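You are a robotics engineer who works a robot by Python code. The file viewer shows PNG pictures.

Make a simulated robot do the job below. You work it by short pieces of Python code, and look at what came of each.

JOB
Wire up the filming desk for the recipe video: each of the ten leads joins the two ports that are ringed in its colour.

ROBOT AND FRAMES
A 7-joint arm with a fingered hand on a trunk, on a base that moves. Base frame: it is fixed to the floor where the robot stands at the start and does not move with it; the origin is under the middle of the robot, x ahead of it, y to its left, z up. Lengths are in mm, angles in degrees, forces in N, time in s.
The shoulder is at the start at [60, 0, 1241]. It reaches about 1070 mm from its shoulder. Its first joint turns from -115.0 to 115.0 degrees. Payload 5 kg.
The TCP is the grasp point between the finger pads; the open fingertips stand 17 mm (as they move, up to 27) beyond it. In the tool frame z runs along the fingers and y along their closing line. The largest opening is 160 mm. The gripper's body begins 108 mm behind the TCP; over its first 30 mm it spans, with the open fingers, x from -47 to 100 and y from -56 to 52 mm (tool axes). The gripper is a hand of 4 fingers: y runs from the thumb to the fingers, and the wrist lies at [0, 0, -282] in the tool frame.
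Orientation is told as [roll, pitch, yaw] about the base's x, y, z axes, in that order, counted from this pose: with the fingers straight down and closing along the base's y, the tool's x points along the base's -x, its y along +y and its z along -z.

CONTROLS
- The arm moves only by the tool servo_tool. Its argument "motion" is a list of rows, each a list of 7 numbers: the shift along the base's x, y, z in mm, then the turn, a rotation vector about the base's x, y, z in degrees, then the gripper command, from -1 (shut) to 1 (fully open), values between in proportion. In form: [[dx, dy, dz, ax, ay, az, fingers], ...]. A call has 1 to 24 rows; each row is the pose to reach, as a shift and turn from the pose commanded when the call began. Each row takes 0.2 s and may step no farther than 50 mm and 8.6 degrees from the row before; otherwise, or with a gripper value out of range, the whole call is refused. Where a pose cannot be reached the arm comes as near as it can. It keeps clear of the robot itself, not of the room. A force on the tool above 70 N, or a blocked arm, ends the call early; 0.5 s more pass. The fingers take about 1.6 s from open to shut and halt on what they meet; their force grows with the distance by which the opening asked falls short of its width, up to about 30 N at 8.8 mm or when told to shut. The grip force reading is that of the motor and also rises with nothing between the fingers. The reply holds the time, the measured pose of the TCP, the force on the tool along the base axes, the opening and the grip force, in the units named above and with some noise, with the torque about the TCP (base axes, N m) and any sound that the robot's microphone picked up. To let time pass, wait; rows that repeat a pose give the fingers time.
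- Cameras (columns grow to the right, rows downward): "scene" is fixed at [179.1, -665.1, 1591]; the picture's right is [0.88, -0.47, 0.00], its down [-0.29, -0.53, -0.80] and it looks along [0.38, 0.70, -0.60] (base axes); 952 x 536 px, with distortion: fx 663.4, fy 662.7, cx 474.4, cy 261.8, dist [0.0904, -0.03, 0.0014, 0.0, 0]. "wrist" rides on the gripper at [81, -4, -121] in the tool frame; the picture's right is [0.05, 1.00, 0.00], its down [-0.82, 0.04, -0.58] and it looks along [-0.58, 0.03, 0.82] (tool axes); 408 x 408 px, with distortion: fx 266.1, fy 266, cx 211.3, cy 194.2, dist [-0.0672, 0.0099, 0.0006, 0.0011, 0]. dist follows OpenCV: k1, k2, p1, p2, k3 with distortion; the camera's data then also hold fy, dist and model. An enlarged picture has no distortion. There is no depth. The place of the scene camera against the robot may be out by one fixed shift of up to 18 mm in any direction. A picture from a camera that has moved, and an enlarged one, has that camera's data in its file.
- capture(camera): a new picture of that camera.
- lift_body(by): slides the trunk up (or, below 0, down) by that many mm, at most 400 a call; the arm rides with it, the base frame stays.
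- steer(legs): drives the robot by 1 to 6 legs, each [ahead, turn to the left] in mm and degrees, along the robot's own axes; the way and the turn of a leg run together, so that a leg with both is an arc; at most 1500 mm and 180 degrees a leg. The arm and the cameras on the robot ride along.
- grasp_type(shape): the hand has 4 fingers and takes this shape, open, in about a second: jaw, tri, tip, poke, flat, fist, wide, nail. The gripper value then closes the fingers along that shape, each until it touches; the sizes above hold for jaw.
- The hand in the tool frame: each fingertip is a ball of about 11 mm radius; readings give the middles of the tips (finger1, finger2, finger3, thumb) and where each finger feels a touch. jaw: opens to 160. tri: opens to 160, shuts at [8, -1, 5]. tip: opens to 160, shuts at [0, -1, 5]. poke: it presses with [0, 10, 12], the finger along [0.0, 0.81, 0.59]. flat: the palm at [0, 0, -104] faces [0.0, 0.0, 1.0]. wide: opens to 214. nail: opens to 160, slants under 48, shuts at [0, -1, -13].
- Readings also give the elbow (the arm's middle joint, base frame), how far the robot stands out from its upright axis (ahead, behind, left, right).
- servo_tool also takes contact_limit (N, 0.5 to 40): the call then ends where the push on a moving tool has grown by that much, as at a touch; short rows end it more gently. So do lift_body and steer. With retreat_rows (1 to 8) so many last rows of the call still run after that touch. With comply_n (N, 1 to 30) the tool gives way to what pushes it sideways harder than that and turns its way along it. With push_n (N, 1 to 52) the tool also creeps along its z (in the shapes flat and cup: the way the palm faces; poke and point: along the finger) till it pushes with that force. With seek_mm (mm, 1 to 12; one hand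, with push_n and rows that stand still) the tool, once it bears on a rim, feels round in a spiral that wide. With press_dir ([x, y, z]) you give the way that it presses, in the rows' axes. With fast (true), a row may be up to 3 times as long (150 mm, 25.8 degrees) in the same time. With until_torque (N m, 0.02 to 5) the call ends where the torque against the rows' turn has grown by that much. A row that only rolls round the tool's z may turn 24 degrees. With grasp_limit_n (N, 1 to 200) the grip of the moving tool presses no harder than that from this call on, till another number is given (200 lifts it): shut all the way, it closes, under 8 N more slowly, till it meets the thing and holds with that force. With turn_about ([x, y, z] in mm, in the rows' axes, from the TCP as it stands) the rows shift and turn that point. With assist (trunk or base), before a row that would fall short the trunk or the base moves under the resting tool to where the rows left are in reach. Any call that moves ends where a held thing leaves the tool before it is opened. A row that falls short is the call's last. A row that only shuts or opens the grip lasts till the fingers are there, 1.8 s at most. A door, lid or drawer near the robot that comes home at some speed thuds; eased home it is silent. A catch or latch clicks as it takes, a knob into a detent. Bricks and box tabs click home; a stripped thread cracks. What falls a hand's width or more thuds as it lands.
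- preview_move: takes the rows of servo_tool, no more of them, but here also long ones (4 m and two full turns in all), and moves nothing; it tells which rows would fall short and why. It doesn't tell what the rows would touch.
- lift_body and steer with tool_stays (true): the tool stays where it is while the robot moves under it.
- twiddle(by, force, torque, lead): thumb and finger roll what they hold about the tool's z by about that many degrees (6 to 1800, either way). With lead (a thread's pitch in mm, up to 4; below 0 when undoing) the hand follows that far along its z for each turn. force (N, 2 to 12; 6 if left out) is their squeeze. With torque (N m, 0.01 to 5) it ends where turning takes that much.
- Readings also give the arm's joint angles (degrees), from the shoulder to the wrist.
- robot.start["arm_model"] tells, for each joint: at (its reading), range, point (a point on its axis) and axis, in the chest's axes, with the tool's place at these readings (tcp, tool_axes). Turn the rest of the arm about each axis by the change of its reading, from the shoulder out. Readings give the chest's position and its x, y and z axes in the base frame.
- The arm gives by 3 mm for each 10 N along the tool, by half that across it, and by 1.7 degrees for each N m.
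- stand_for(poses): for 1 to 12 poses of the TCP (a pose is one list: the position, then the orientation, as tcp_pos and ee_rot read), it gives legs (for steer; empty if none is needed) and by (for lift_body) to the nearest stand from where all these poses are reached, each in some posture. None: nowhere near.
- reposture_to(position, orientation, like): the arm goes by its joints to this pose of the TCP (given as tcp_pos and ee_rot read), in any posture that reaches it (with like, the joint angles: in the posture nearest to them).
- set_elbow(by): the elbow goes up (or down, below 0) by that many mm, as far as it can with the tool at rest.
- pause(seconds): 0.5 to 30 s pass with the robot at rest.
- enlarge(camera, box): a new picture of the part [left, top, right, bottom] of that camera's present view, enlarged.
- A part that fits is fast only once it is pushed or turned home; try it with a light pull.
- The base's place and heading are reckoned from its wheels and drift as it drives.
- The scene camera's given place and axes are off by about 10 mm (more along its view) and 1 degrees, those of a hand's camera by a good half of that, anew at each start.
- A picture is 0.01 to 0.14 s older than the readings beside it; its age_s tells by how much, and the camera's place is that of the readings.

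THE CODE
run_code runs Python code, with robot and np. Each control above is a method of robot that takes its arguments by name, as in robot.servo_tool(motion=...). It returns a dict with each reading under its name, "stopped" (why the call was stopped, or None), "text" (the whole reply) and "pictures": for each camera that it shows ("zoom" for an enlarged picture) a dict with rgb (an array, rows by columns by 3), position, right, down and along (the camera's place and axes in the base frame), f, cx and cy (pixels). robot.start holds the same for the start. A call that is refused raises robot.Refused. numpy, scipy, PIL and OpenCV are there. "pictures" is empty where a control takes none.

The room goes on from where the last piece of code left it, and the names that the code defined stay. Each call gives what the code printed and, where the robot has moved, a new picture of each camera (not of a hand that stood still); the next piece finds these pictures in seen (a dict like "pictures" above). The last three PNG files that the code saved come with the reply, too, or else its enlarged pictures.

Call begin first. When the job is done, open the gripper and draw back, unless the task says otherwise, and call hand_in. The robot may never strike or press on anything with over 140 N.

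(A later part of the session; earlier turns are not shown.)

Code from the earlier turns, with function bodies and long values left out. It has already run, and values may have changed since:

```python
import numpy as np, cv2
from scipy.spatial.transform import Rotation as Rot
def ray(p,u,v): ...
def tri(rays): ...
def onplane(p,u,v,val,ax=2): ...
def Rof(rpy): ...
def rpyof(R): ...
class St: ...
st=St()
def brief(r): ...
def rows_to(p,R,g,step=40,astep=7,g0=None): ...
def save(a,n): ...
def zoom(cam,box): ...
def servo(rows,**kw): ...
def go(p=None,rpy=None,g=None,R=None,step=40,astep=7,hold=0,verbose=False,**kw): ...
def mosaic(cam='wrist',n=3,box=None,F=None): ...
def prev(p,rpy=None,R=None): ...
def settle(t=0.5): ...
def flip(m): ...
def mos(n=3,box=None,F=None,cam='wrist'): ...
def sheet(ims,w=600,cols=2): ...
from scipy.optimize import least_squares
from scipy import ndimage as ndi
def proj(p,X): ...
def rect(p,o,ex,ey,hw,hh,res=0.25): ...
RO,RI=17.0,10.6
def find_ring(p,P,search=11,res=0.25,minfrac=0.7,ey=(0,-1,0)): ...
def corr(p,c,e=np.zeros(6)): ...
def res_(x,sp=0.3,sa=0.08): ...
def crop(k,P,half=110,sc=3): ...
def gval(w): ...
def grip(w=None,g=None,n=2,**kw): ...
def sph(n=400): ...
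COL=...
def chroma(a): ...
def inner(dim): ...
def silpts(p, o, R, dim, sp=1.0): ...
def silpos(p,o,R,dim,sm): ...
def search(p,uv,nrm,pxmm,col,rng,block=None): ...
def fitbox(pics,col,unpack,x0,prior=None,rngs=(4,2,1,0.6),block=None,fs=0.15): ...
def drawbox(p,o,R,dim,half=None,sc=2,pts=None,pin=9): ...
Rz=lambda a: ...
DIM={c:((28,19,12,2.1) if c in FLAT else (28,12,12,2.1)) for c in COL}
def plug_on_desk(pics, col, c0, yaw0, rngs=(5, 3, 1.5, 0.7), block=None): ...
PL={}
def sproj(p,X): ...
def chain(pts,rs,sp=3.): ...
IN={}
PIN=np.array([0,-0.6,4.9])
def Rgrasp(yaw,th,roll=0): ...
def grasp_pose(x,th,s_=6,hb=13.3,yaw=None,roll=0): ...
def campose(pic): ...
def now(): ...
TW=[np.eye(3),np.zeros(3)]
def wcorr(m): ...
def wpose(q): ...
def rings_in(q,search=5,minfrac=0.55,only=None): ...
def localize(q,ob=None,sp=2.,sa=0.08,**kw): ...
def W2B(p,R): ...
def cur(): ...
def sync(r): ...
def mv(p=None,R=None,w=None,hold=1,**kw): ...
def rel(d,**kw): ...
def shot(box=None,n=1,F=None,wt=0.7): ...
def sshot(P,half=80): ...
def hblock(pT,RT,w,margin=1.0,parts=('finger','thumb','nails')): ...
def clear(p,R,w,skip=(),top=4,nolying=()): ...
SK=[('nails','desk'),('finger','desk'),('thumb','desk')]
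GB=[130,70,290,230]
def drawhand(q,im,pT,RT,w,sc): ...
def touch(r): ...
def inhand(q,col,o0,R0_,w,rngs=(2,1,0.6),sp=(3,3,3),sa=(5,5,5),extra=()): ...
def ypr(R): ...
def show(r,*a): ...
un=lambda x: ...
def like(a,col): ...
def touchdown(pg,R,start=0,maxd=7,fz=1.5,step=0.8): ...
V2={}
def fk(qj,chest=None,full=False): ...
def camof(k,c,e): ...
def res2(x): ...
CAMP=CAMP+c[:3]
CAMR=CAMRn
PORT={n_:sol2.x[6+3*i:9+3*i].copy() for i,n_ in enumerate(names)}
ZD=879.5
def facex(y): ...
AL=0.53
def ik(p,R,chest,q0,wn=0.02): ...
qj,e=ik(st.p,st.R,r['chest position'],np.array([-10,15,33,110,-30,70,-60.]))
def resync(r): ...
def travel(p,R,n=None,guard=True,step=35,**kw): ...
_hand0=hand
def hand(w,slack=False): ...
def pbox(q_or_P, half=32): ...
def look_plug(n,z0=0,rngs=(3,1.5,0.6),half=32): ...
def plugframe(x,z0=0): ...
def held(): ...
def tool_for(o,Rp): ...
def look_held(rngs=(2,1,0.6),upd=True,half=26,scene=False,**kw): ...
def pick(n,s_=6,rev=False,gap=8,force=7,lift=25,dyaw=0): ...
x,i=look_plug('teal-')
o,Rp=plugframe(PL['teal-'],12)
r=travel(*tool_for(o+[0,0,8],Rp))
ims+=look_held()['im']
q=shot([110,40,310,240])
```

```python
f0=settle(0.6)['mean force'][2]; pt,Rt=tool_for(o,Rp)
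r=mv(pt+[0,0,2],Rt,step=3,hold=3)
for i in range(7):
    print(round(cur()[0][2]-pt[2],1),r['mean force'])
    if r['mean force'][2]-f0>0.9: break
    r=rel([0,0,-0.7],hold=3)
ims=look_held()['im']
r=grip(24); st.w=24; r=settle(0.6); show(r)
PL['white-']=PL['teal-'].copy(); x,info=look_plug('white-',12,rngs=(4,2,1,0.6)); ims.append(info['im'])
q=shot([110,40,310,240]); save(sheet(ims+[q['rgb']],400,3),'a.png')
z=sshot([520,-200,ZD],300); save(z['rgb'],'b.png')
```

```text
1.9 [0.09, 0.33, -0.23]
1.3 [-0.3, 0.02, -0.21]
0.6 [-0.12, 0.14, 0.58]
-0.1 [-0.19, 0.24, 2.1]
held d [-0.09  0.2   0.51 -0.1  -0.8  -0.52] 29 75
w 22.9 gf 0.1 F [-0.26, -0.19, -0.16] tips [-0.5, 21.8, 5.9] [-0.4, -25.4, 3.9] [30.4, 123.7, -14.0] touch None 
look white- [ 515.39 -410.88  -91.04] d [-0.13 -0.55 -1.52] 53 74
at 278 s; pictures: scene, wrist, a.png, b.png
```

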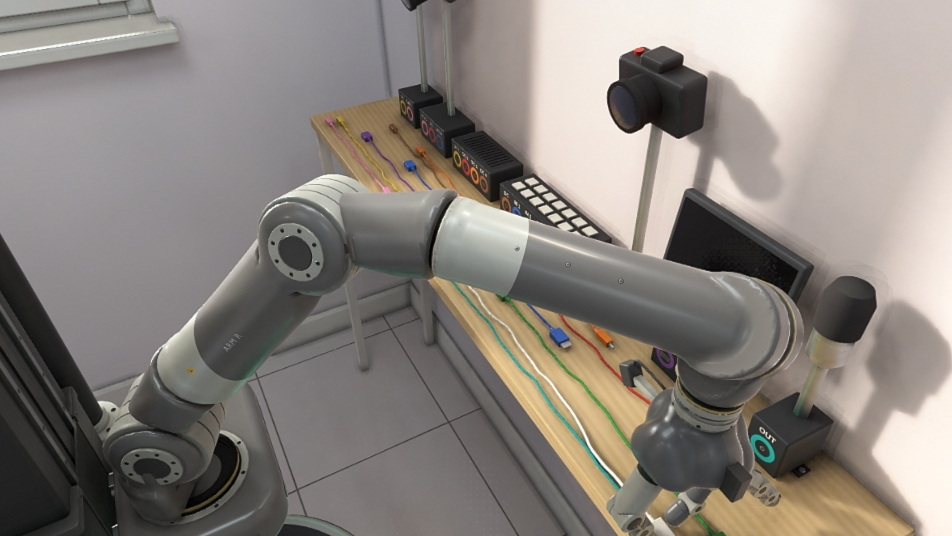

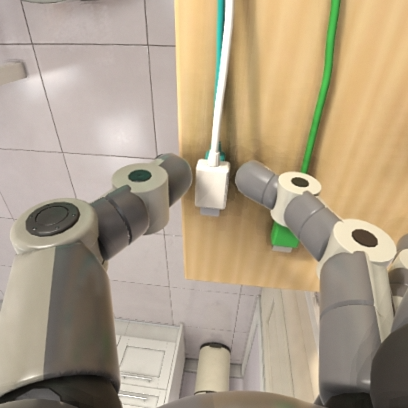

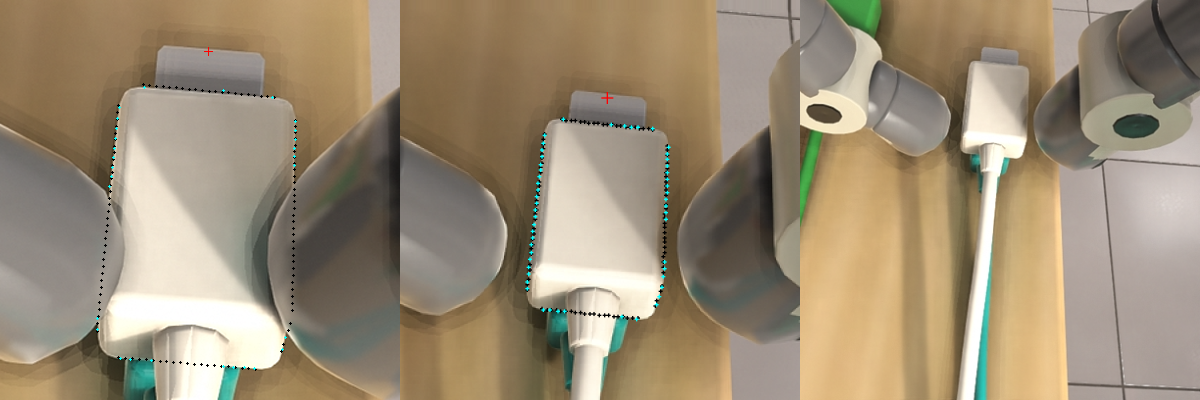

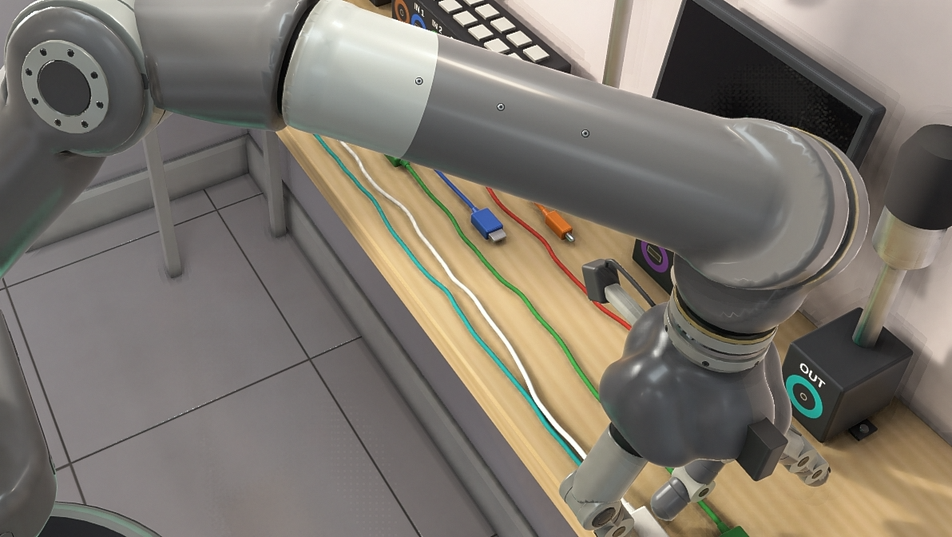

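```python
PL['white-']=x
def regrip_pose(x,z0,th=45,s_=5,hb=9,roll=6,dyaw=5):
    return grasp_pose(x,th,s_,hb=z0+hb,yaw=x[2]+dyaw,roll=roll)
def pivot_to(pg,Rg,n=None,**kw):
    # turn about the pinch point, which runs straight to its goal
    p0,R0_=cur(); a=p0+R0_@PIN; b=pg+Rg@PIN; rv=Rot.from_matrix(Rg@R0_.T).as_rotvec(degrees=True); n=n or int(np.ceil(np.linalg.norm(rv)/25))+0
    for i in range(1,max(n,1)+1):
        R=Rot.from_rotvec(rv*i/max(n,1),degrees=True).as_matrix()@R0_; r=mv(a+(b-a)*i/max(n,1)-R@PIN,R,astep=3,step=10,**kw)
    return r
pg,Rg=regrip_pose(x,12); print(clear(pg,Rg,28,SK,nolying=['white-'],top=3))
r=grip(29); st.w=29
r=pivot_to(pg,Rg); show(r); print(r['joint angles'])
x,info=look_plug('white-',12,rngs=(2,1,0.6),half=26); ims=[info['im']]; PL['white-']=x
pg,Rg=regrip_pose(x,12); r=mv(pg,Rg,hold=2)
x,info=look_plug('white-',12,rngs=(2,1,0.6),half=26); PL['white-']=x
p,R=cur(); o,Rp=plugframe(x,12); st.G=(R.T@(o-p),R.T@Rp)
r=grip(g=-1,n=2,grasp_limit_n=6); r=grip(g=-1,n=3,grasp_limit_n=15); r=settle(0.6); show(r,'shut')
ims+=look_held(upd=False)['im']
r=rel([0,0,25],step=5,hold=2); show(r,'lifted'); ims+=look_held()['im']; del PL['white-']
save(sheet(ims,400,3),'a.png')
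```

```text
[(8.6, 'thumb', 'teal-'), (10.5, 'idleR', 'red-'), (12.3, 'finger', 'teal-')]
w 27.5 gf 0.0 F [0.3, -0.6, -0.7] tips [0.4, 25.4, 5.7] [0.8, -26.9, 4.6] [30.1, 124.2, -14.7] touch None 
[-9.2, 12.2, -39.3, 112.2, -58.4, 42.1, -4.9]
look white- [ 515.84 -411.6   -90.91] d [ 0.45 -0.72  0.13] 25 54
look white- [ 516.09 -411.86  -90.82] d [ 0.25 -0.26  0.09] 25 54
shut w 13.8 gf 15.0 F [-0.27, -0.27, -0.33] tips [-0.4, 18.3, 5.5] [-0.4, -19.7, 4.2] [29.9, 95.5, 5.2] touch [None, [-0.7, 9.9, 4.8], None, [-0.4, -9.2, 6.0]] 
held d [ 0.14 -0.01  0.55  1.09  0.05 -0.27] 9 54
lifted w 13.8 gf 15.1 F [-0.11, 0.77, -0.07] tips [-0.4, 18.3, 5.5] [-0.4, -19.7, 4.2] [29.9, 95.5, 5.2] touch [None, [-0.1, 10.0, 5.1], None, [0.1, -9.1, 5.8]] 
held d [-0.06 -0.01 -0.07 -0.8   0.01  0.22] 10 54
at 288 s; pictures: scene, wrist, a.png
```

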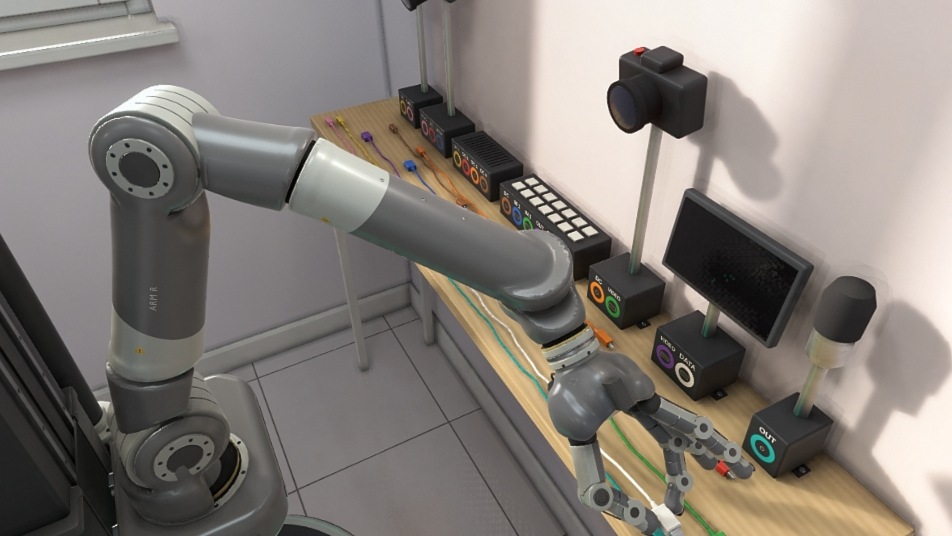

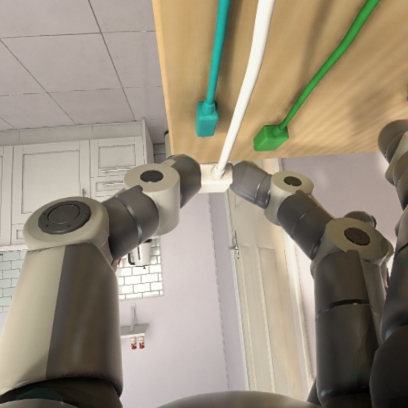

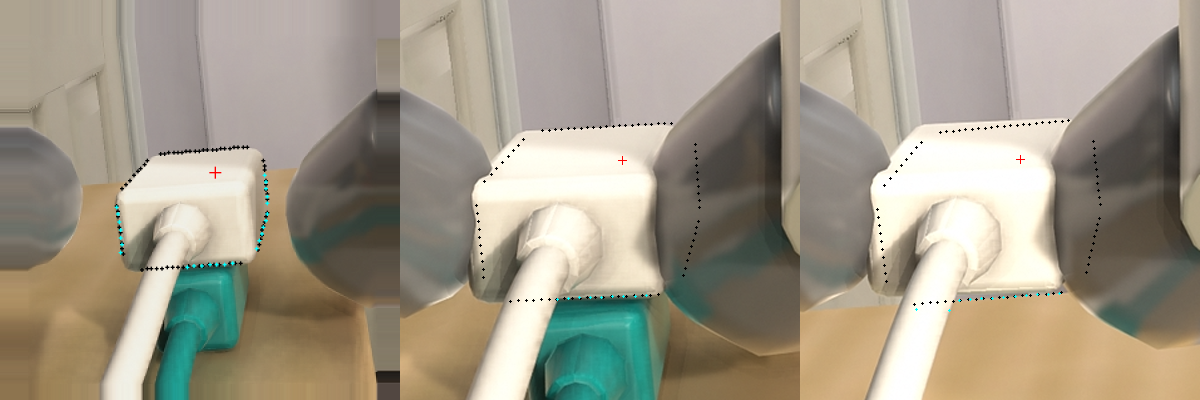

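```python
st.slack=True
def port_pose(nm,d,roll=0,dy=0,dz=0,yaw=0,pitch=0):
    # plug front face d mm short of the port face
    Rp=Rz(AL)@Rot.from_euler('zyx',[yaw,pitch,roll],degrees=True).as_matrix(); o=PORT[nm]+Rz(AL)@np.array([-d,dy,dz]); return o,Rp
r=rel([20,0,40]); 
r=travel(*tool_for(np.array([610,-350,965.]),Rz(-45))); show(r); print(r['joint angles']); a=sshot([560,-100,ZD],330)
pt,Rt=tool_for(*port_pose('M_white',30,dz=25)); print(clear(*tool_for(*port_pose('M_white',0)),15))
r=travel(pt,Rt); show(r); print(r['joint angles']); b=sshot([560,-100,ZD],330)
save(np.vstack([a['rgb'],b['rgb']]),'a.png')
```

```text
w 13.8 gf 14.8 F [0.3, 0.6, -0.1] tips [-0.4, 18.3, 5.5] [0.5, -17.9, 4.5] [29.9, 95.5, 5.2] touch [None, [-0.5, 10.2, 5.2], None, [0.0, -8.5, 4.9]] 
[0.7, 1.1, -32.2, 112.1, -1.9, 24.7, -88.4]
[(6.8, 'nails', 'M'), (11.2, 'thumb', 'M'), (12.2, 'idleRs', 'orange-'), (14.5, 'nails', 'desk')]
w 13.8 gf 15.3 F [0.3, 0.9, -0.7] tips [-0.4, 18.3, 5.5] [0.5, -17.9, 4.5] [29.9, 95.5, 5.2] touch [None, [-0.4, 10.1, 4.6], None, [0.9, -9.4, 4.7]] 
[58.8, 11.0, 21.6, 105.5, 34.3, 51.2, -173.0]
at 295 s; pictures: scene, wrist, a.png
```

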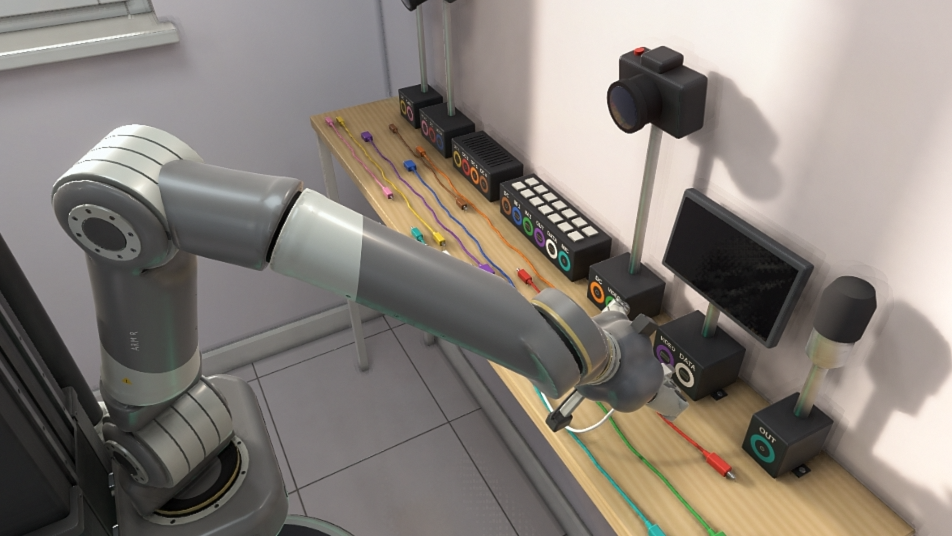

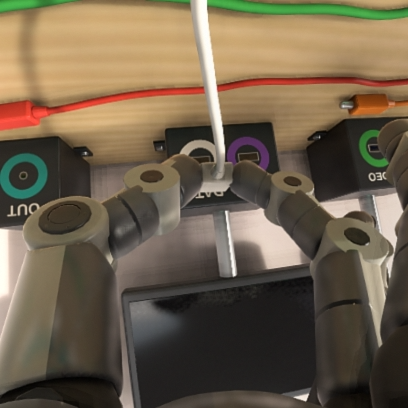

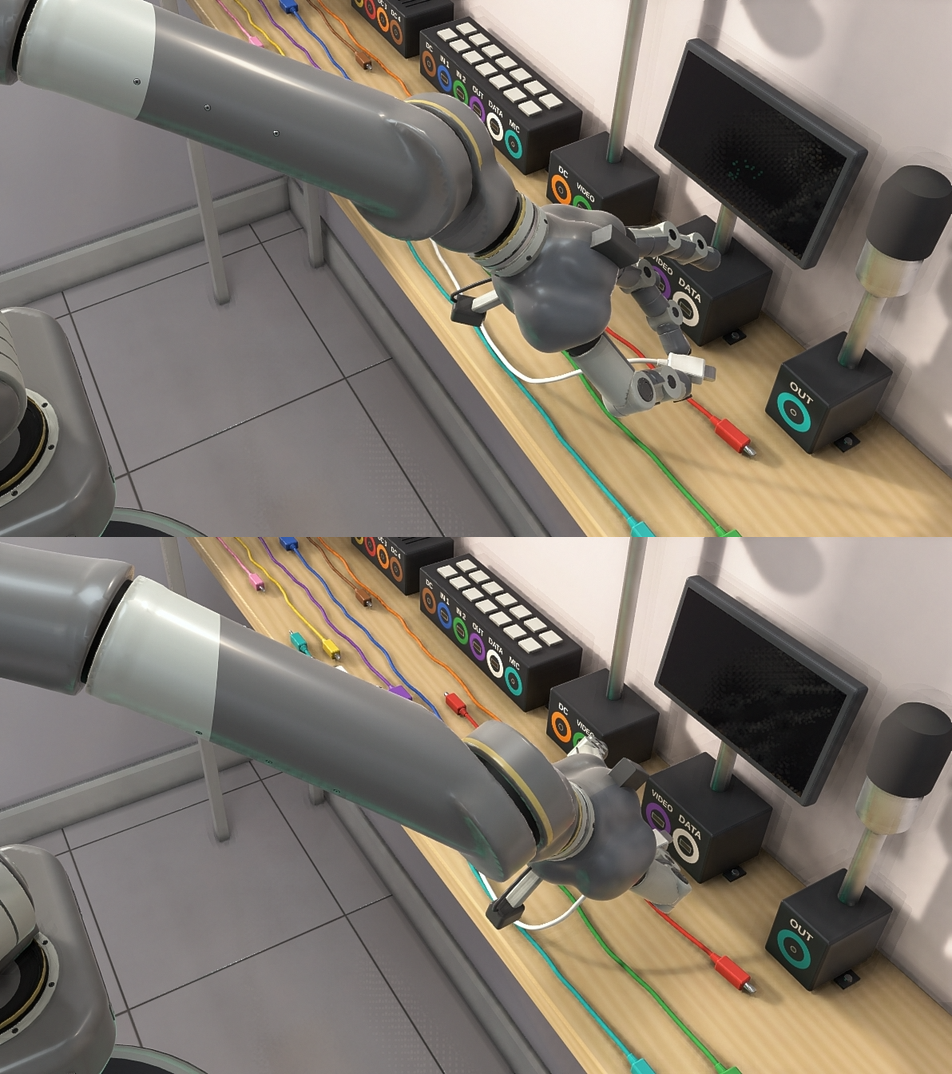

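```python
def find_ring(p,P,search=11,res=0.25,minfrac=0.7,ey=(0,-1,0),block=None):
    ey=Rz(AL)@np.array(ey,float); hw=RO+search+3
    if (np.array(P)-p['position'])@p['along']<30: return None
    g=rect(p,P,ey,[0,0,-1],hw,hw,res).astype(np.float32).max(2); gs=cv2.GaussianBlur(g,(0,0),1.0)
    c0=np.array([hw/res,hw/res]); th=np.linspace(0,2*np.pi,120,endpoint=False)
    if search>2.5:
        k=int((RO+2)/res); yy,xx=np.mgrid[-k:k+1,-k:k+1]*res; rr=np.hypot(xx,yy)
        c=cv2.matchTemplate(g,((rr<RO)&(rr>RI)).astype(np.float32),cv2.TM_CCOEFF_NORMED); _,mx,_,loc=cv2.minMaxLoc(c)
        if mx<0.4: return None
        c0=np.array(loc,float)+k
    for it,wd in enumerate((2.2,1.2,0.7)):
        pts=[]
        for R_,sg in ((RO,-1),(RI,1)):
            rs=np.arange(R_-wd,R_+wd,0.04)
            xs=c0[0]+np.outer(np.cos(th),rs)/res; ys=c0[1]+np.outer(np.sin(th),rs)/res
            pr=ndi.map_coordinates(gs,[ys,xs],order=3,mode='nearest'); d=np.gradient(pr,axis=1)*sg; j=d.argmax(1); ok=(j>2)&(j<len(rs)-3)&(d.max(1)>0.5)
            for i in np.where(ok)[0]: pts.append((xs[i,j[i]],ys[i,j[i]],R_))
        pts=np.array(pts)
        if len(pts)<240*minfrac: return None
        X=np.array(P,float)+np.outer(pts[:,0]*res-hw,ey)+np.outer(pts[:,1]*res-hw,[0,0,-1.]); uv=proj(p,X); h_,w_=p['rgb'].shape[:2]
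        ok=(uv[:,0]>3)&(uv[:,0]<w_-4)&(uv[:,1]>3)&(uv[:,1]<h_-4)
        if block is not None: ok&=~block(p,uv)
        pts=pts[ok]; uv=uv[ok]
        if len(pts)<240*minfrac: return None
        so=least_squares(lambda c:np.hypot(pts[:,0]-c[0],pts[:,1]-c[1])*res-pts[:,2],c0,loss='cauchy',f_scale=0.25 if it==0 else 0.12); c0=so.x
    good=np.abs(so.fun)<0.25
    if good.sum()<240*minfrac: return None
    X=np.array(P,float)+ey*(c0[0]*res-hw)+np.array([0,0,-1.])*(c0[1]*res-hw)
    return dict(X=X,uv=proj(p,X),inl=good.sum()/240,euv=uv[good],er=pts[good,2],res=so.fun[good])
def localize(q,search=2,minfrac=0.3,sp=0.8,sa=0.08,block=None):
    ob=[]; h,w=q['rgb'].shape[:2]
    for n_,P in PORT.items():
        if (P-q['position'])@q['along']<30: continue
        uv=proj(q,P)
        if -20<uv[0]<w+20 and -20<uv[1]<h+20:
            o=find_ring(q,P,search=search,minfrac=minfrac,block=block)
            if o: ob.append((n_,o))
    if not ob: return q,np.zeros(6),[]
    nx=Rz(AL)[:,0]
    def f(e):
        qq=corr(q,np.zeros(6),e); out=[]
        for n_,o in ob:
            u=o['euv']; d=np.c_[(u[:,0]-qq['cx'])/qq['f'],(u[:,1]-qq['cy'])/qq['f'],np.ones(len(u))]@np.array([qq['right'],qq['down'],qq['along']])
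            X=qq['position']+d*(((PORT[n_]-qq['position'])@nx)/(d@nx))[:,None]; out.append((np.linalg.norm(X-PORT[n_],axis=1)-o['er'])/0.25)
        return np.concatenate(out+[e[:3]/sp,e[3:]/sa])
    e=least_squares(f,np.zeros(6)).x
    return corr(q,np.zeros(6),e),e,[(n_,round(o['inl'],2)) for n_,o in ob]
for k in ('d5','d9','d2'):
    q=wcorr(V2[k])
    for n_,P in PORT.items():
        o=find_ring(q,P,search=4,minfrac=0.8) if 0<proj(q,P)[0]<800 else None
        if o: print(k,n_,[round(float(o['res'][o['er']==R_].mean()),3) for R_ in (RO,RI)],end='; ')
print()
pt,Rt=tool_for(*port_pose('M_white',22)); r=travel(pt,Rt); r=settle()
q=shot([130,110,310,250],n=2); blk=hblock(*wpose(q),r['grip_width']); qq,e,ns=localize(q,block=blk); print(e,ns)
info=look_held(half=22); save(sheet([q['rgb'],info['im'][0]],600,2),'a.png')
```

```text
d5 S_purple [0.215, 0.043]; d9 P_yellow [0.136, -0.046]; d9 P_red [0.136, -0.052]; d9 P_orange [0.135, -0.039]; d9 P_brown [0.155, 0.026]; d2 M_purple [0.125, -0.007]; d2 M_white [0.146, -0.091]; 
[ 0.48  0.64  0.09  0.   -0.01  0.02] [('M_white', np.float64(0.38))]
held d [0.15 1.52 1.14 2.97 2.39 0.77] 13 52
at 296 s; pictures: scene, wrist, a.png
```

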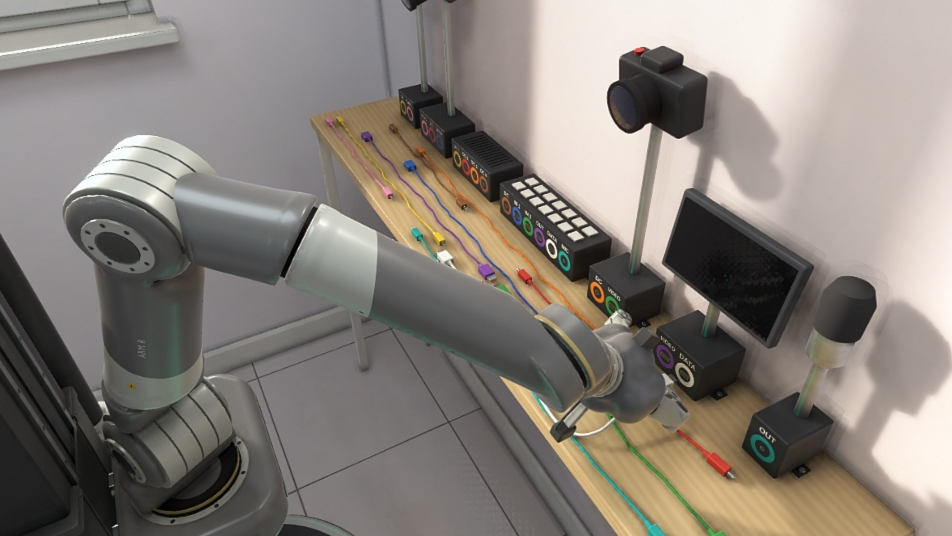

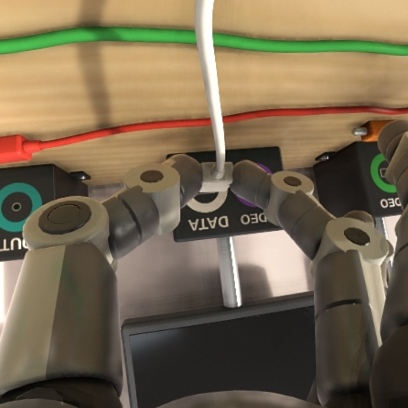

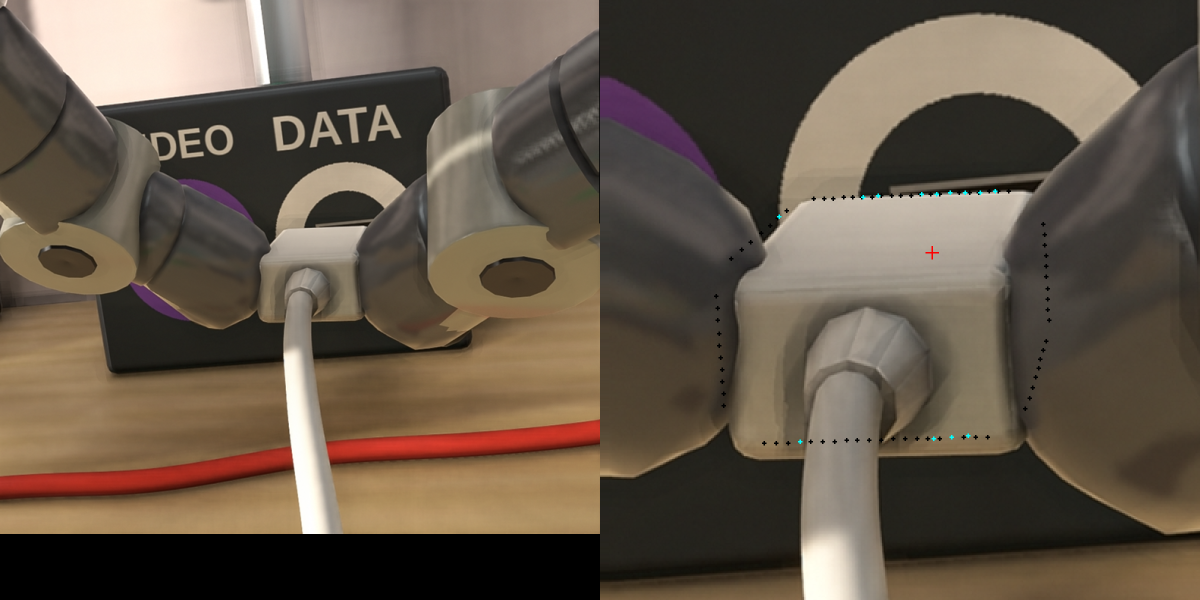

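```python
RO,RI=17.13,10.57
def like(a,col):
    a=np.asarray(a,float); v=a.max(-1)
    if col=='white':
        k=(a[...,0]-a[...,2])/(v+1); return 1/(1+np.exp(-(v-100)/5))/(1+np.exp((k-0.36)/0.015))
    d=np.linalg.norm(chroma(a)-chroma(COL[col]),axis=-1); sg={'brown':0.06,'yellow':0.075,'orange':0.09,'pink':0.075}.get(col,0.13)
    return np.exp(-(d/sg)**4)/(1+np.exp(-(v-45)/5))
def occl(p,X,M,margin=0.3):
    c=p['position']; d=X-c; L=np.linalg.norm(d,axis=1); d=d/L[:,None]; v=M[:,:3]-c; t=d@v.T; h2=(v**2).sum(1)[None]-t**2; rr=(M[:,3]+margin)**2
    return ((h2<rr)&(t-np.sqrt(np.maximum(rr-h2,0))<L[:,None]-0.2)).any(1)
def tips_model(pT,RT,tips):
    f=np.array(tips[1]); t=np.array(tips[3])
    M=np.array(chain([f,f+[0,23,-20],(0,58,-57)],[9.8,10,13],1.5)+chain([t,t+[0,-15,-26.5],(0,-62,-60)],[11.4,11.8,16],1.5)); M[:,:3]=pT+M[:,:3]@RT.T; return M
def sil3(p,o,R,dim,sm):
    C=o+inner(dim)@R.T; X=C[sm[:,0].astype(int)]*(1-sm[:,2:3])+C[sm[:,1].astype(int)]*sm[:,2:3]
    n3=sm[:,3:4]*p['right']+sm[:,4:5]*p['down']; return X+dim[3]*n3
def search2(p,uv,nrm,pxmm,col,rng):
    ts=np.arange(-rng-0.6,rng+0.6,0.03); k=max(9,int(2.5/pxmm.mean()/0.03))
    if 'f32' not in p: p['f32']=cv2.GaussianBlur(p['rgb'].astype(np.float32),(0,0),0.8)
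    P=(uv[:,None,:]+nrm[:,None,:]*(ts[None,:,None]*pxmm[:,None,None])).astype(np.float32)
    pr=ndi.gaussian_filter1d(cv2.remap(p['f32'],P[...,0],P[...,1],cv2.INTER_CUBIC,borderMode=cv2.BORDER_REPLICATE).clip(0,255),2,axis=1)
    l=like(pr,col); g=np.linalg.norm(np.gradient(pr,axis=1),axis=2)/0.03/pxmm[:,None]
    li=np.maximum(np.roll(l,k,1),np.roll(l,2*k,1)); lo=np.roll(l,-k,1); w=(li>0.4)*(1-0.85*lo); w[:,:2*k]=0; w[:,-k:]=0
    pk=(g>=np.roll(g,1,1))&(g>=np.roll(g,-1,1))
    sc=np.minimum(g,40)*w*pk*np.exp(-(ts/rng)**2/2); j=sc.argmax(1); i=np.arange(len(j))
    pt=P[i,j].astype(float); h_,w_=p['rgb'].shape[:2]
    return pt,(sc.max(1)>1.6)&(pt[:,0]>4)&(pt[:,0]<w_-5)&(pt[:,1]>4)&(pt[:,1]<h_-5)
def fit2(pics,col,unpack,x0,prior,rngs,M=None,fs=0.12):
    x=np.array(x0,float)
    for rng in rngs:
        o,R,dim=unpack(x); D=[]
        Mb=np.array(chain([o+R@[-28,0,0],o+R@[-36,0,0],o+R@[-50,0,0]],[3.9,3.2,3.2],1.5)); MM=Mb if M is None else np.vstack([M,Mb])
        for p in pics:
            sm=silpts(p,o,R,dim,0.5); uv,k=silpos(p,o,R,dim,sm); pt,ok=search2(p,uv,sm[:,3:5],k,col,rng)
            vis=~occl(p,sil3(p,o,R,dim,sm),MM); ok&=vis; D.append((p,sm[ok],pt[ok],int(vis.sum())))
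        def f(x):
            o,R,dim=unpack(x); out=[]
            for p,sm,pt,_ in D:
                if len(sm): uv,k=silpos(p,o,R,dim,sm); out.append(np.sum((uv-pt)*sm[:,3:5],1)/k)
            sc=max(fs,rng/4); rs=np.concatenate(out) if out else np.zeros(0)
            return np.concatenate([np.sign(rs)*sc*np.sqrt(np.log1p((rs/sc)**2)),prior(x)])
        so=least_squares(f,x); x=so.x
    n=sum(len(d[1]) for d in D); rs=so.fun[:n]
    sd=np.sqrt(np.diag(np.linalg.inv(so.jac.T@so.jac)))*0.3
    return x,dict(n=n,tot=sum(d[3] for d in D),inl=int((np.abs(rs)<0.14).sum()),D=D,sd=sd)
def inhand(q,col,o0,R0_,w=None,rngs=(1.5,0.8,0.4),sp=(1,1.5,1),sa=(3,3,3),extra=()):
    pT,RT=wpose(q); piv=np.array([-23,0,3.])
    def un(x):
        R=R0_@Rot.from_rotvec(x[3:],degrees=True).as_matrix(); o=o0+R0_@(piv+x[:3])-R@piv
        return pT+RT@o,RT@R,DIM[col]
    pr=lambda x:0.3*np.concatenate([x[:3]/np.array(sp),x[3:]/np.array(sa)])
    x,info=fit2([q]+list(extra),col,un,np.zeros(6),pr,rngs,tips_model(pT,RT,q['tips']))
    o,R,_=un(x); info['x']=x; info['im']=[drawbox(d[0],o,R,DIM[col],sc=450,pts=d[2],half=int(20*d[0]['f']/np.linalg.norm(o-d[0]['position']))) for d in info['D']]
    return RT.T@(o-pT),RT.T@R,info
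# restore the in-hand pose from the rest, then refit
pg,Rg=regrip_pose(x if len(x)==3 else PL['teal-'],12); o,Rp=plugframe(x,12); G0=(Rg.T@(o-pg),Rg.T@Rp); st.G=G0
ims=look_held(rngs=(1.5,0.8,0.4),upd=False)['im']
r=travel(*tool_for(*port_pose('M_white',22,dz=22,dy=-8))); r=settle(); info=look_held(rngs=(1.5,0.8,0.4)); print(info['sd']); ims+=info['im']
save(np.hstack(ims),'a.png')
```

```text
held d [0.19 1.08 0.85 2.18 1.7  1.74] 43 52
held d [-0.11  1.08  0.15  2.58 -0.46  1.92] 48 54
[0.94 0.28 0.29 0.86 0.44 0.79]
at 297 s; pictures: scene, wrist, a.png
```

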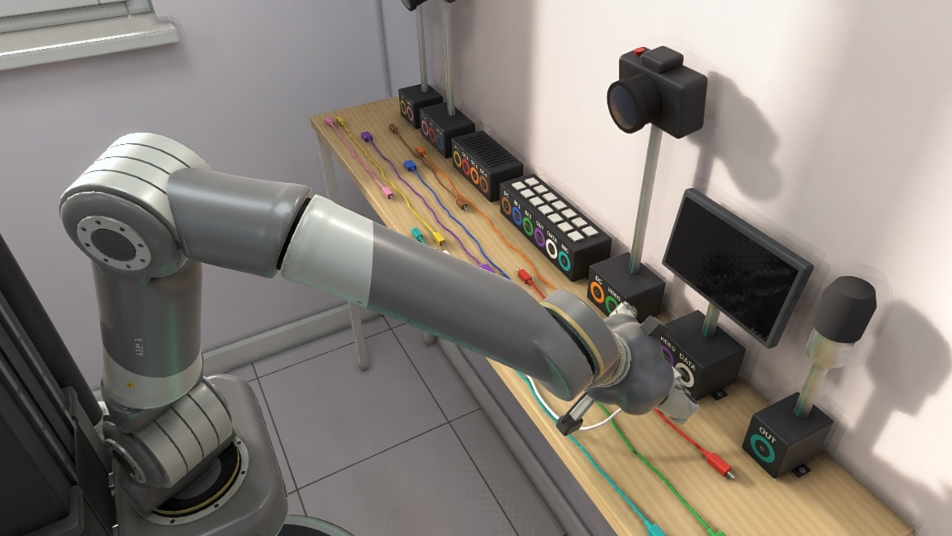

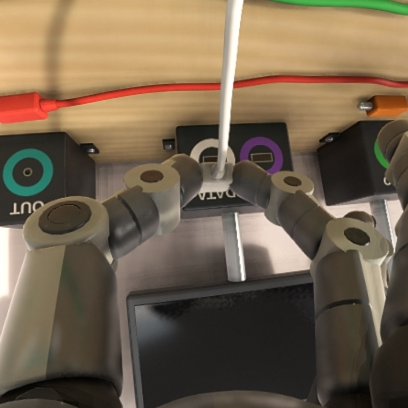

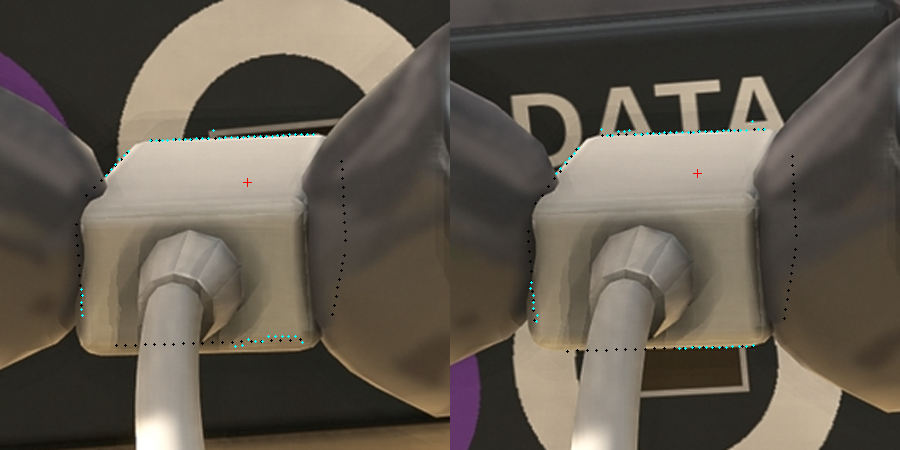

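```python
def fixpos(box=[130,90,300,250],search=2,gain=1.0,verbose=True):
    q=shot(box,n=1); qq,e,ns=localize(q,search=search,block=hblock(*wpose(q),st.last['grip_width']))
    if not ns: print('no rings'); return None
    d=wpose(qq)[0]-cur()[0]; dr=Rot.from_matrix(wpose(qq)[1]@cur()[1].T).as_rotvec(degrees=True)
    if verbose: print('fix',d,dr,ns)
    st.p=st.p+gain*TW[0].T@d; st.R=Rot.from_rotvec(0.5*TW[0].T@dr,degrees=True).as_matrix()@st.R; st.var=0.02
    return d
fixpos()
r=mv(*tool_for(*port_pose('M_white',20,dz=20)),hold=2); fixpos()
r=mv(*tool_for(*port_pose('M_white',13)),hold=2); fixpos(box=[160,130,270,240])
f0=np.array(settle(0.8)['mean force']); print(f0)
for d in [11,10,9,8,7,6,5,4]:
    r=mv(*tool_for(*port_pose('M_white',d)),hold=3); F=np.array(r['mean force'])-f0; print(d,F,r['moment'],r['grip_width'],r.get('touch')[0],r.get('touch')[2],r.get('sound'))
    if F[0]<-3: break
q=shot([160,130,270,240]); save(q['rgb'],'a.png')
```

```text
fix [-0.79 -0.33  0.03] [-0.08 -0.06 -0.01] [('M_purple', np.float64(0.66)), ('M_white', np.float64(0.45))]
err [ 1.   -0.77  2.23] 0.1
t 298.2 tcp [637.7, -256.5, 938.0] rot [8.0, -44.0, -2.1] F [0.4, 0.0, 0.5] M [-0.04, 0.01, -0.01] w 13.7 gf 14.7 stop None
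fix [0.11 0.11 0.23] [ 0.    0.2  -0.17] [('M_purple', np.float64(0.58)), ('M_white', np.float64(0.37))]
fix [-0.52 -0.82  0.45] [-0.08 -0.2   0.09] [('M_white', np.float64(0.37))]
[-0.02  0.02 -0.32]
11 [0.22 0.08 0.25] [-0.02, 0.01, 0.03] 13.7 None None None
10 [-0.05  0.01  0.24] [0.02, -0.02, -0.02] 13.7 None None None
9 [-0.11  0.17  0.78] [-0.02, -0.05, -0.03] 13.8 None None None
8 [-0.48 -0.07  0.8 ] [-0.02, 0.02, 0.02] 13.8 None None None
7 [-0.09  0.11  0.41] [0.0, 0.0, 0.02] 13.8 None None None
6 [-2.58  0.23  0.73] [0.03, 0.0, 0.04] 13.8 None None None
5 [-4.15 -0.1   0.34] [0.01, 0.0, -0.02] 13.8 None None None
at 306 s; pictures: scene, wrist, a.png
```

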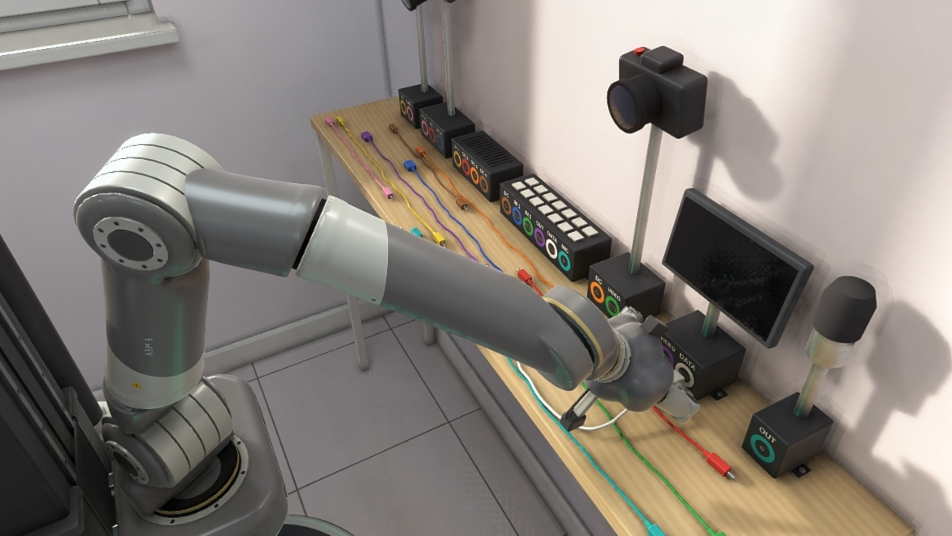

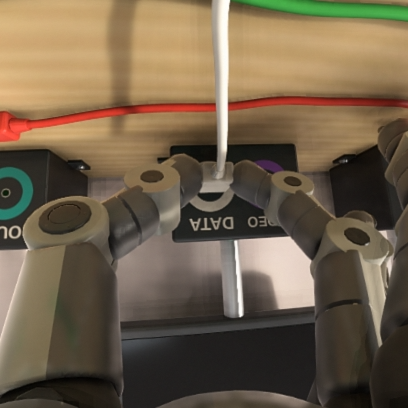

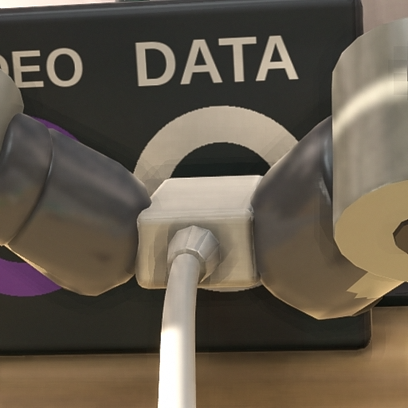

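```python
def extra(r): return {k:v for k,v in r.items() if k not in ('stopped','text','clock','tcp_pos','ee_rot','wrist_force','mean force','moment','grip_width','finger_force','shape','fingertips','joint angles','elbow',"joints allow a turn about the tool's z of",'trunk travel left (down, up)','robot x, y, heading','stands out','chest position','chest axes','pictures','touch')}
def true_d(nm):
    q=shot([160,130,270,240]); qq,e,ns=localize(q,sp=3,block=hblock(*wpose(q),st.last['grip_width'])); o1,R1,info=inhand(qq,st.col,*st.G,rngs=(1,0.5))
    p,R=wpose(qq); o=p+R@o1; return Rz(-AL)@(o-PORT[nm]),ypr(Rz(-AL)@R@R1),info['x']
print(true_d('M_white'))
for d in [4,3,2,1,0,-1,-2,-3]:
    r=mv(*tool_for(*port_pose('M_white',d)),hold=3); F=np.array(r['mean force'])-f0; print(d,F,r['moment'],r['grip_width'],extra(r))
    if F[0]<-11: break
print(true_d('M_white'))
q=shot([160,130,270,240]); z=sshot(PORT['M_white'],50); save(np.hstack([q['rgb'],cv2.resize(z['rgb'],(724,408))]),'a.png')
```

```text
(array([-6.3 ,  0.9 ,  0.07]), array([ 0.19, -2.45,  0.7 ]), array([-0.3 ,  0.12, -0.57,  0.27, -2.21,  0.63]))
4 [-5.77  0.21  0.26] [-0.01, 0.01, 0.01] 13.7 {}
3 [-5.89 -0.21  0.38] [0.02, 0.02, -0.01] 13.7 {}
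2 [-6.75 -0.99  0.84] [0.01, 0.01, 0.01] 13.8 {}
err [-2.5   0.55  1.43] 0.17
t 309.7 tcp [653.2, -255.0, 917.2] rot [7.8, -44.1, -1.9] F [-8.3, 0.5, -0.4] M [0.0, 0.05, 0.04] w 13.8 gf 15.0 stop None
1 [-8.12  0.19  0.62] [0.0, 0.05, 0.04] 13.8 {}
err [-2.6  -0.06 -0.47] 0.17
t 310.6 tcp [654.1, -255.6, 915.3] rot [7.8, -44.1, -1.9] F [-9.5, -0.3, 0.6] M [0.01, 0.02, 0.0] w 13.7 gf 14.9 stop None
0 [-9.16  0.7   0.91] [0.01, 0.02, 0.0] 13.7 {}
err [-3.2   0.14 -0.07] 0.17
t 311.5 tcp [654.5, -255.4, 915.7] rot [7.8, -44.1, -1.9] F [-9.9, -1.1, 0.8] M [0.0, 0.04, 0.0] w 13.7 gf 14.5 stop None
-1 [-9.93 -0.77  0.86] [0.0, 0.04, 0.0] 13.7 {}
-2 [-7.72 -0.73  0.1 ] [0.0, 0.05, 0.0] 13.7 {}
-3 [-8.04 -1.23  0.5 ] [0.05, 0.05, -0.05] 13.7 {'heard': 'snap'}
(array([ 1.48,  0.62, -0.21]), array([-0.25,  1.14, -1.85]), array([ 0.06,  0.74,  0.31, -0.11,  1.22, -1.86]))
at 313 s; pictures: scene, wrist, a.png
```

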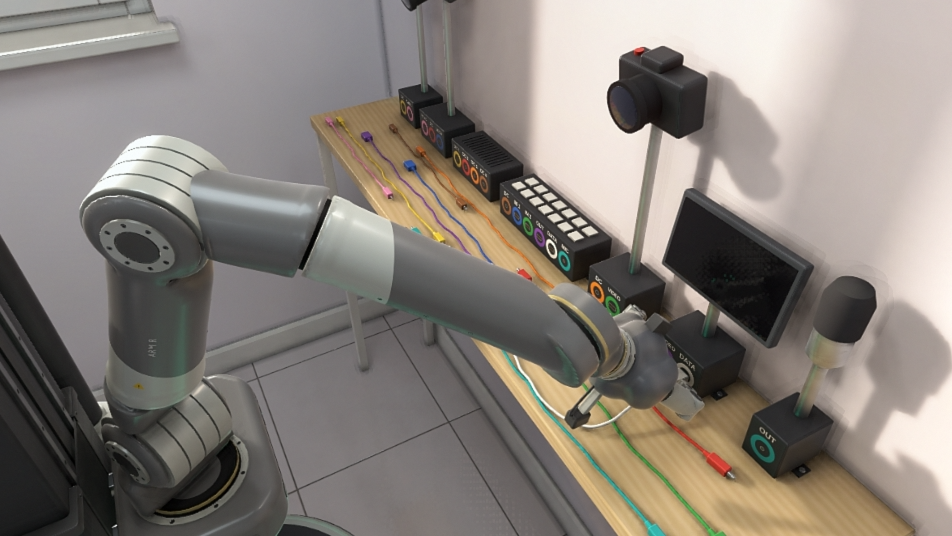

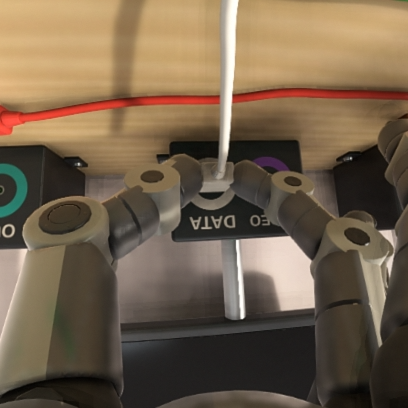

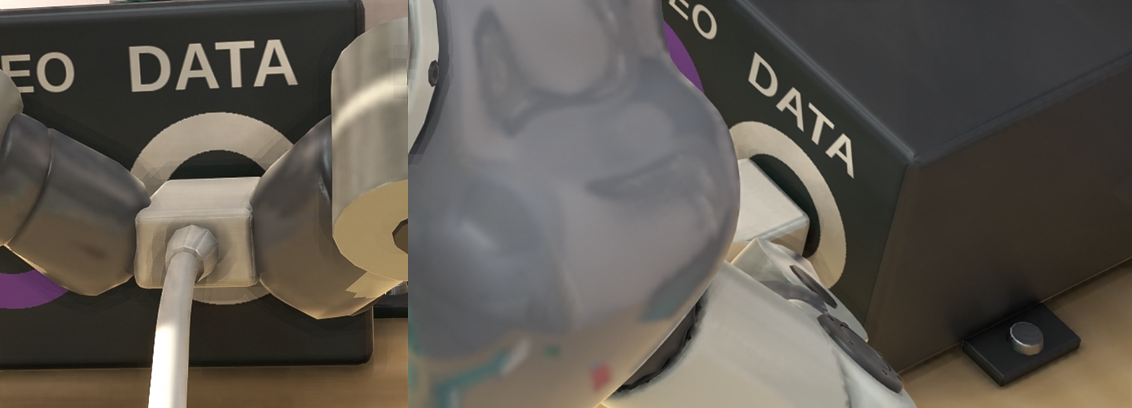

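```python
for d in [-4,-5,-3,-1,1,2,3]:
    r=mv(*tool_for(*port_pose('M_white',d)),hold=3); F=np.array(r['mean force'])-f0; print(d,F,extra(r))
    if F[0]>3: break
r=mv(*tool_for(*port_pose('M_white',0)),hold=2)
r=grip(27); st.w=27; show(r,extra(r)); IN['M_white']=1
r=rel([-25,0,25],step=6); r=rel([-30,0,70]); st.slack=False
r=travel([560,-200,1060],Rof([0,-15,0]),w=120)
z=sshot(PORT['M_white'],45); save(z['rgb'],'a.png')
q=shot([0,0,408,300],n=2); save(q['rgb'],'b.png')
```

```text
err [-2.8  -0.09  1.13] 0.25
t 314.2 tcp [657.9, -255.6, 916.9] rot [7.7, -44.1, -1.9] F [-10.5, -1.3, 0.2] M [0.0, 0.04, -0.01] w 13.7 gf 15.1 stop None
-4 [-9.68 -1.07 -0.02] {}
err [-3.4   0.3  -0.47] 0.29
t 315.1 tcp [658.3, -255.2, 915.3] rot [7.7, -44.1, -2.0] F [-11.8, -0.2, -0.8] M [-0.01, 0.01, 0.0] w 13.7 gf 15.1 stop None
-5 [-11.07  -1.05  -0.4 ] {}
-3 [-6.07 -1.62  0.58] {}
-1 [-2.71 -1.49  0.1 ] {}
1 [ 1.76 -1.91  1.19] {}
err [ 1.9   0.96 -1.67] 0.43
t 318.7 tcp [656.6, -254.6, 914.1] rot [7.7, -44.4, -2.0] F [3.8, -2.1, 0.1] M [-0.04, -0.01, -0.04] w 13.5 gf 15.1 stop None
2 [ 3.86 -2.6   1.  ] {}
{} w 26.5 gf 0.0 F [0.03, -0.56, 0.29] tips [-0.5, 23.3, 6.0] [-0.2, -26.4, 3.8] [29.9, 123.2, -13.0] touch None 
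err [1.96 1.82 0.44] 0.19
t 323.8 tcp [603.8, -253.6, 1011.0] rot [7.8, -44.3, -1.8] F [-0.1, -0.9, 0.7] M [-0.02, 0.0, 0.0] w 26.4 gf 0.0 stop None
at 325 s; pictures: scene, wrist, a.png, b.png
```

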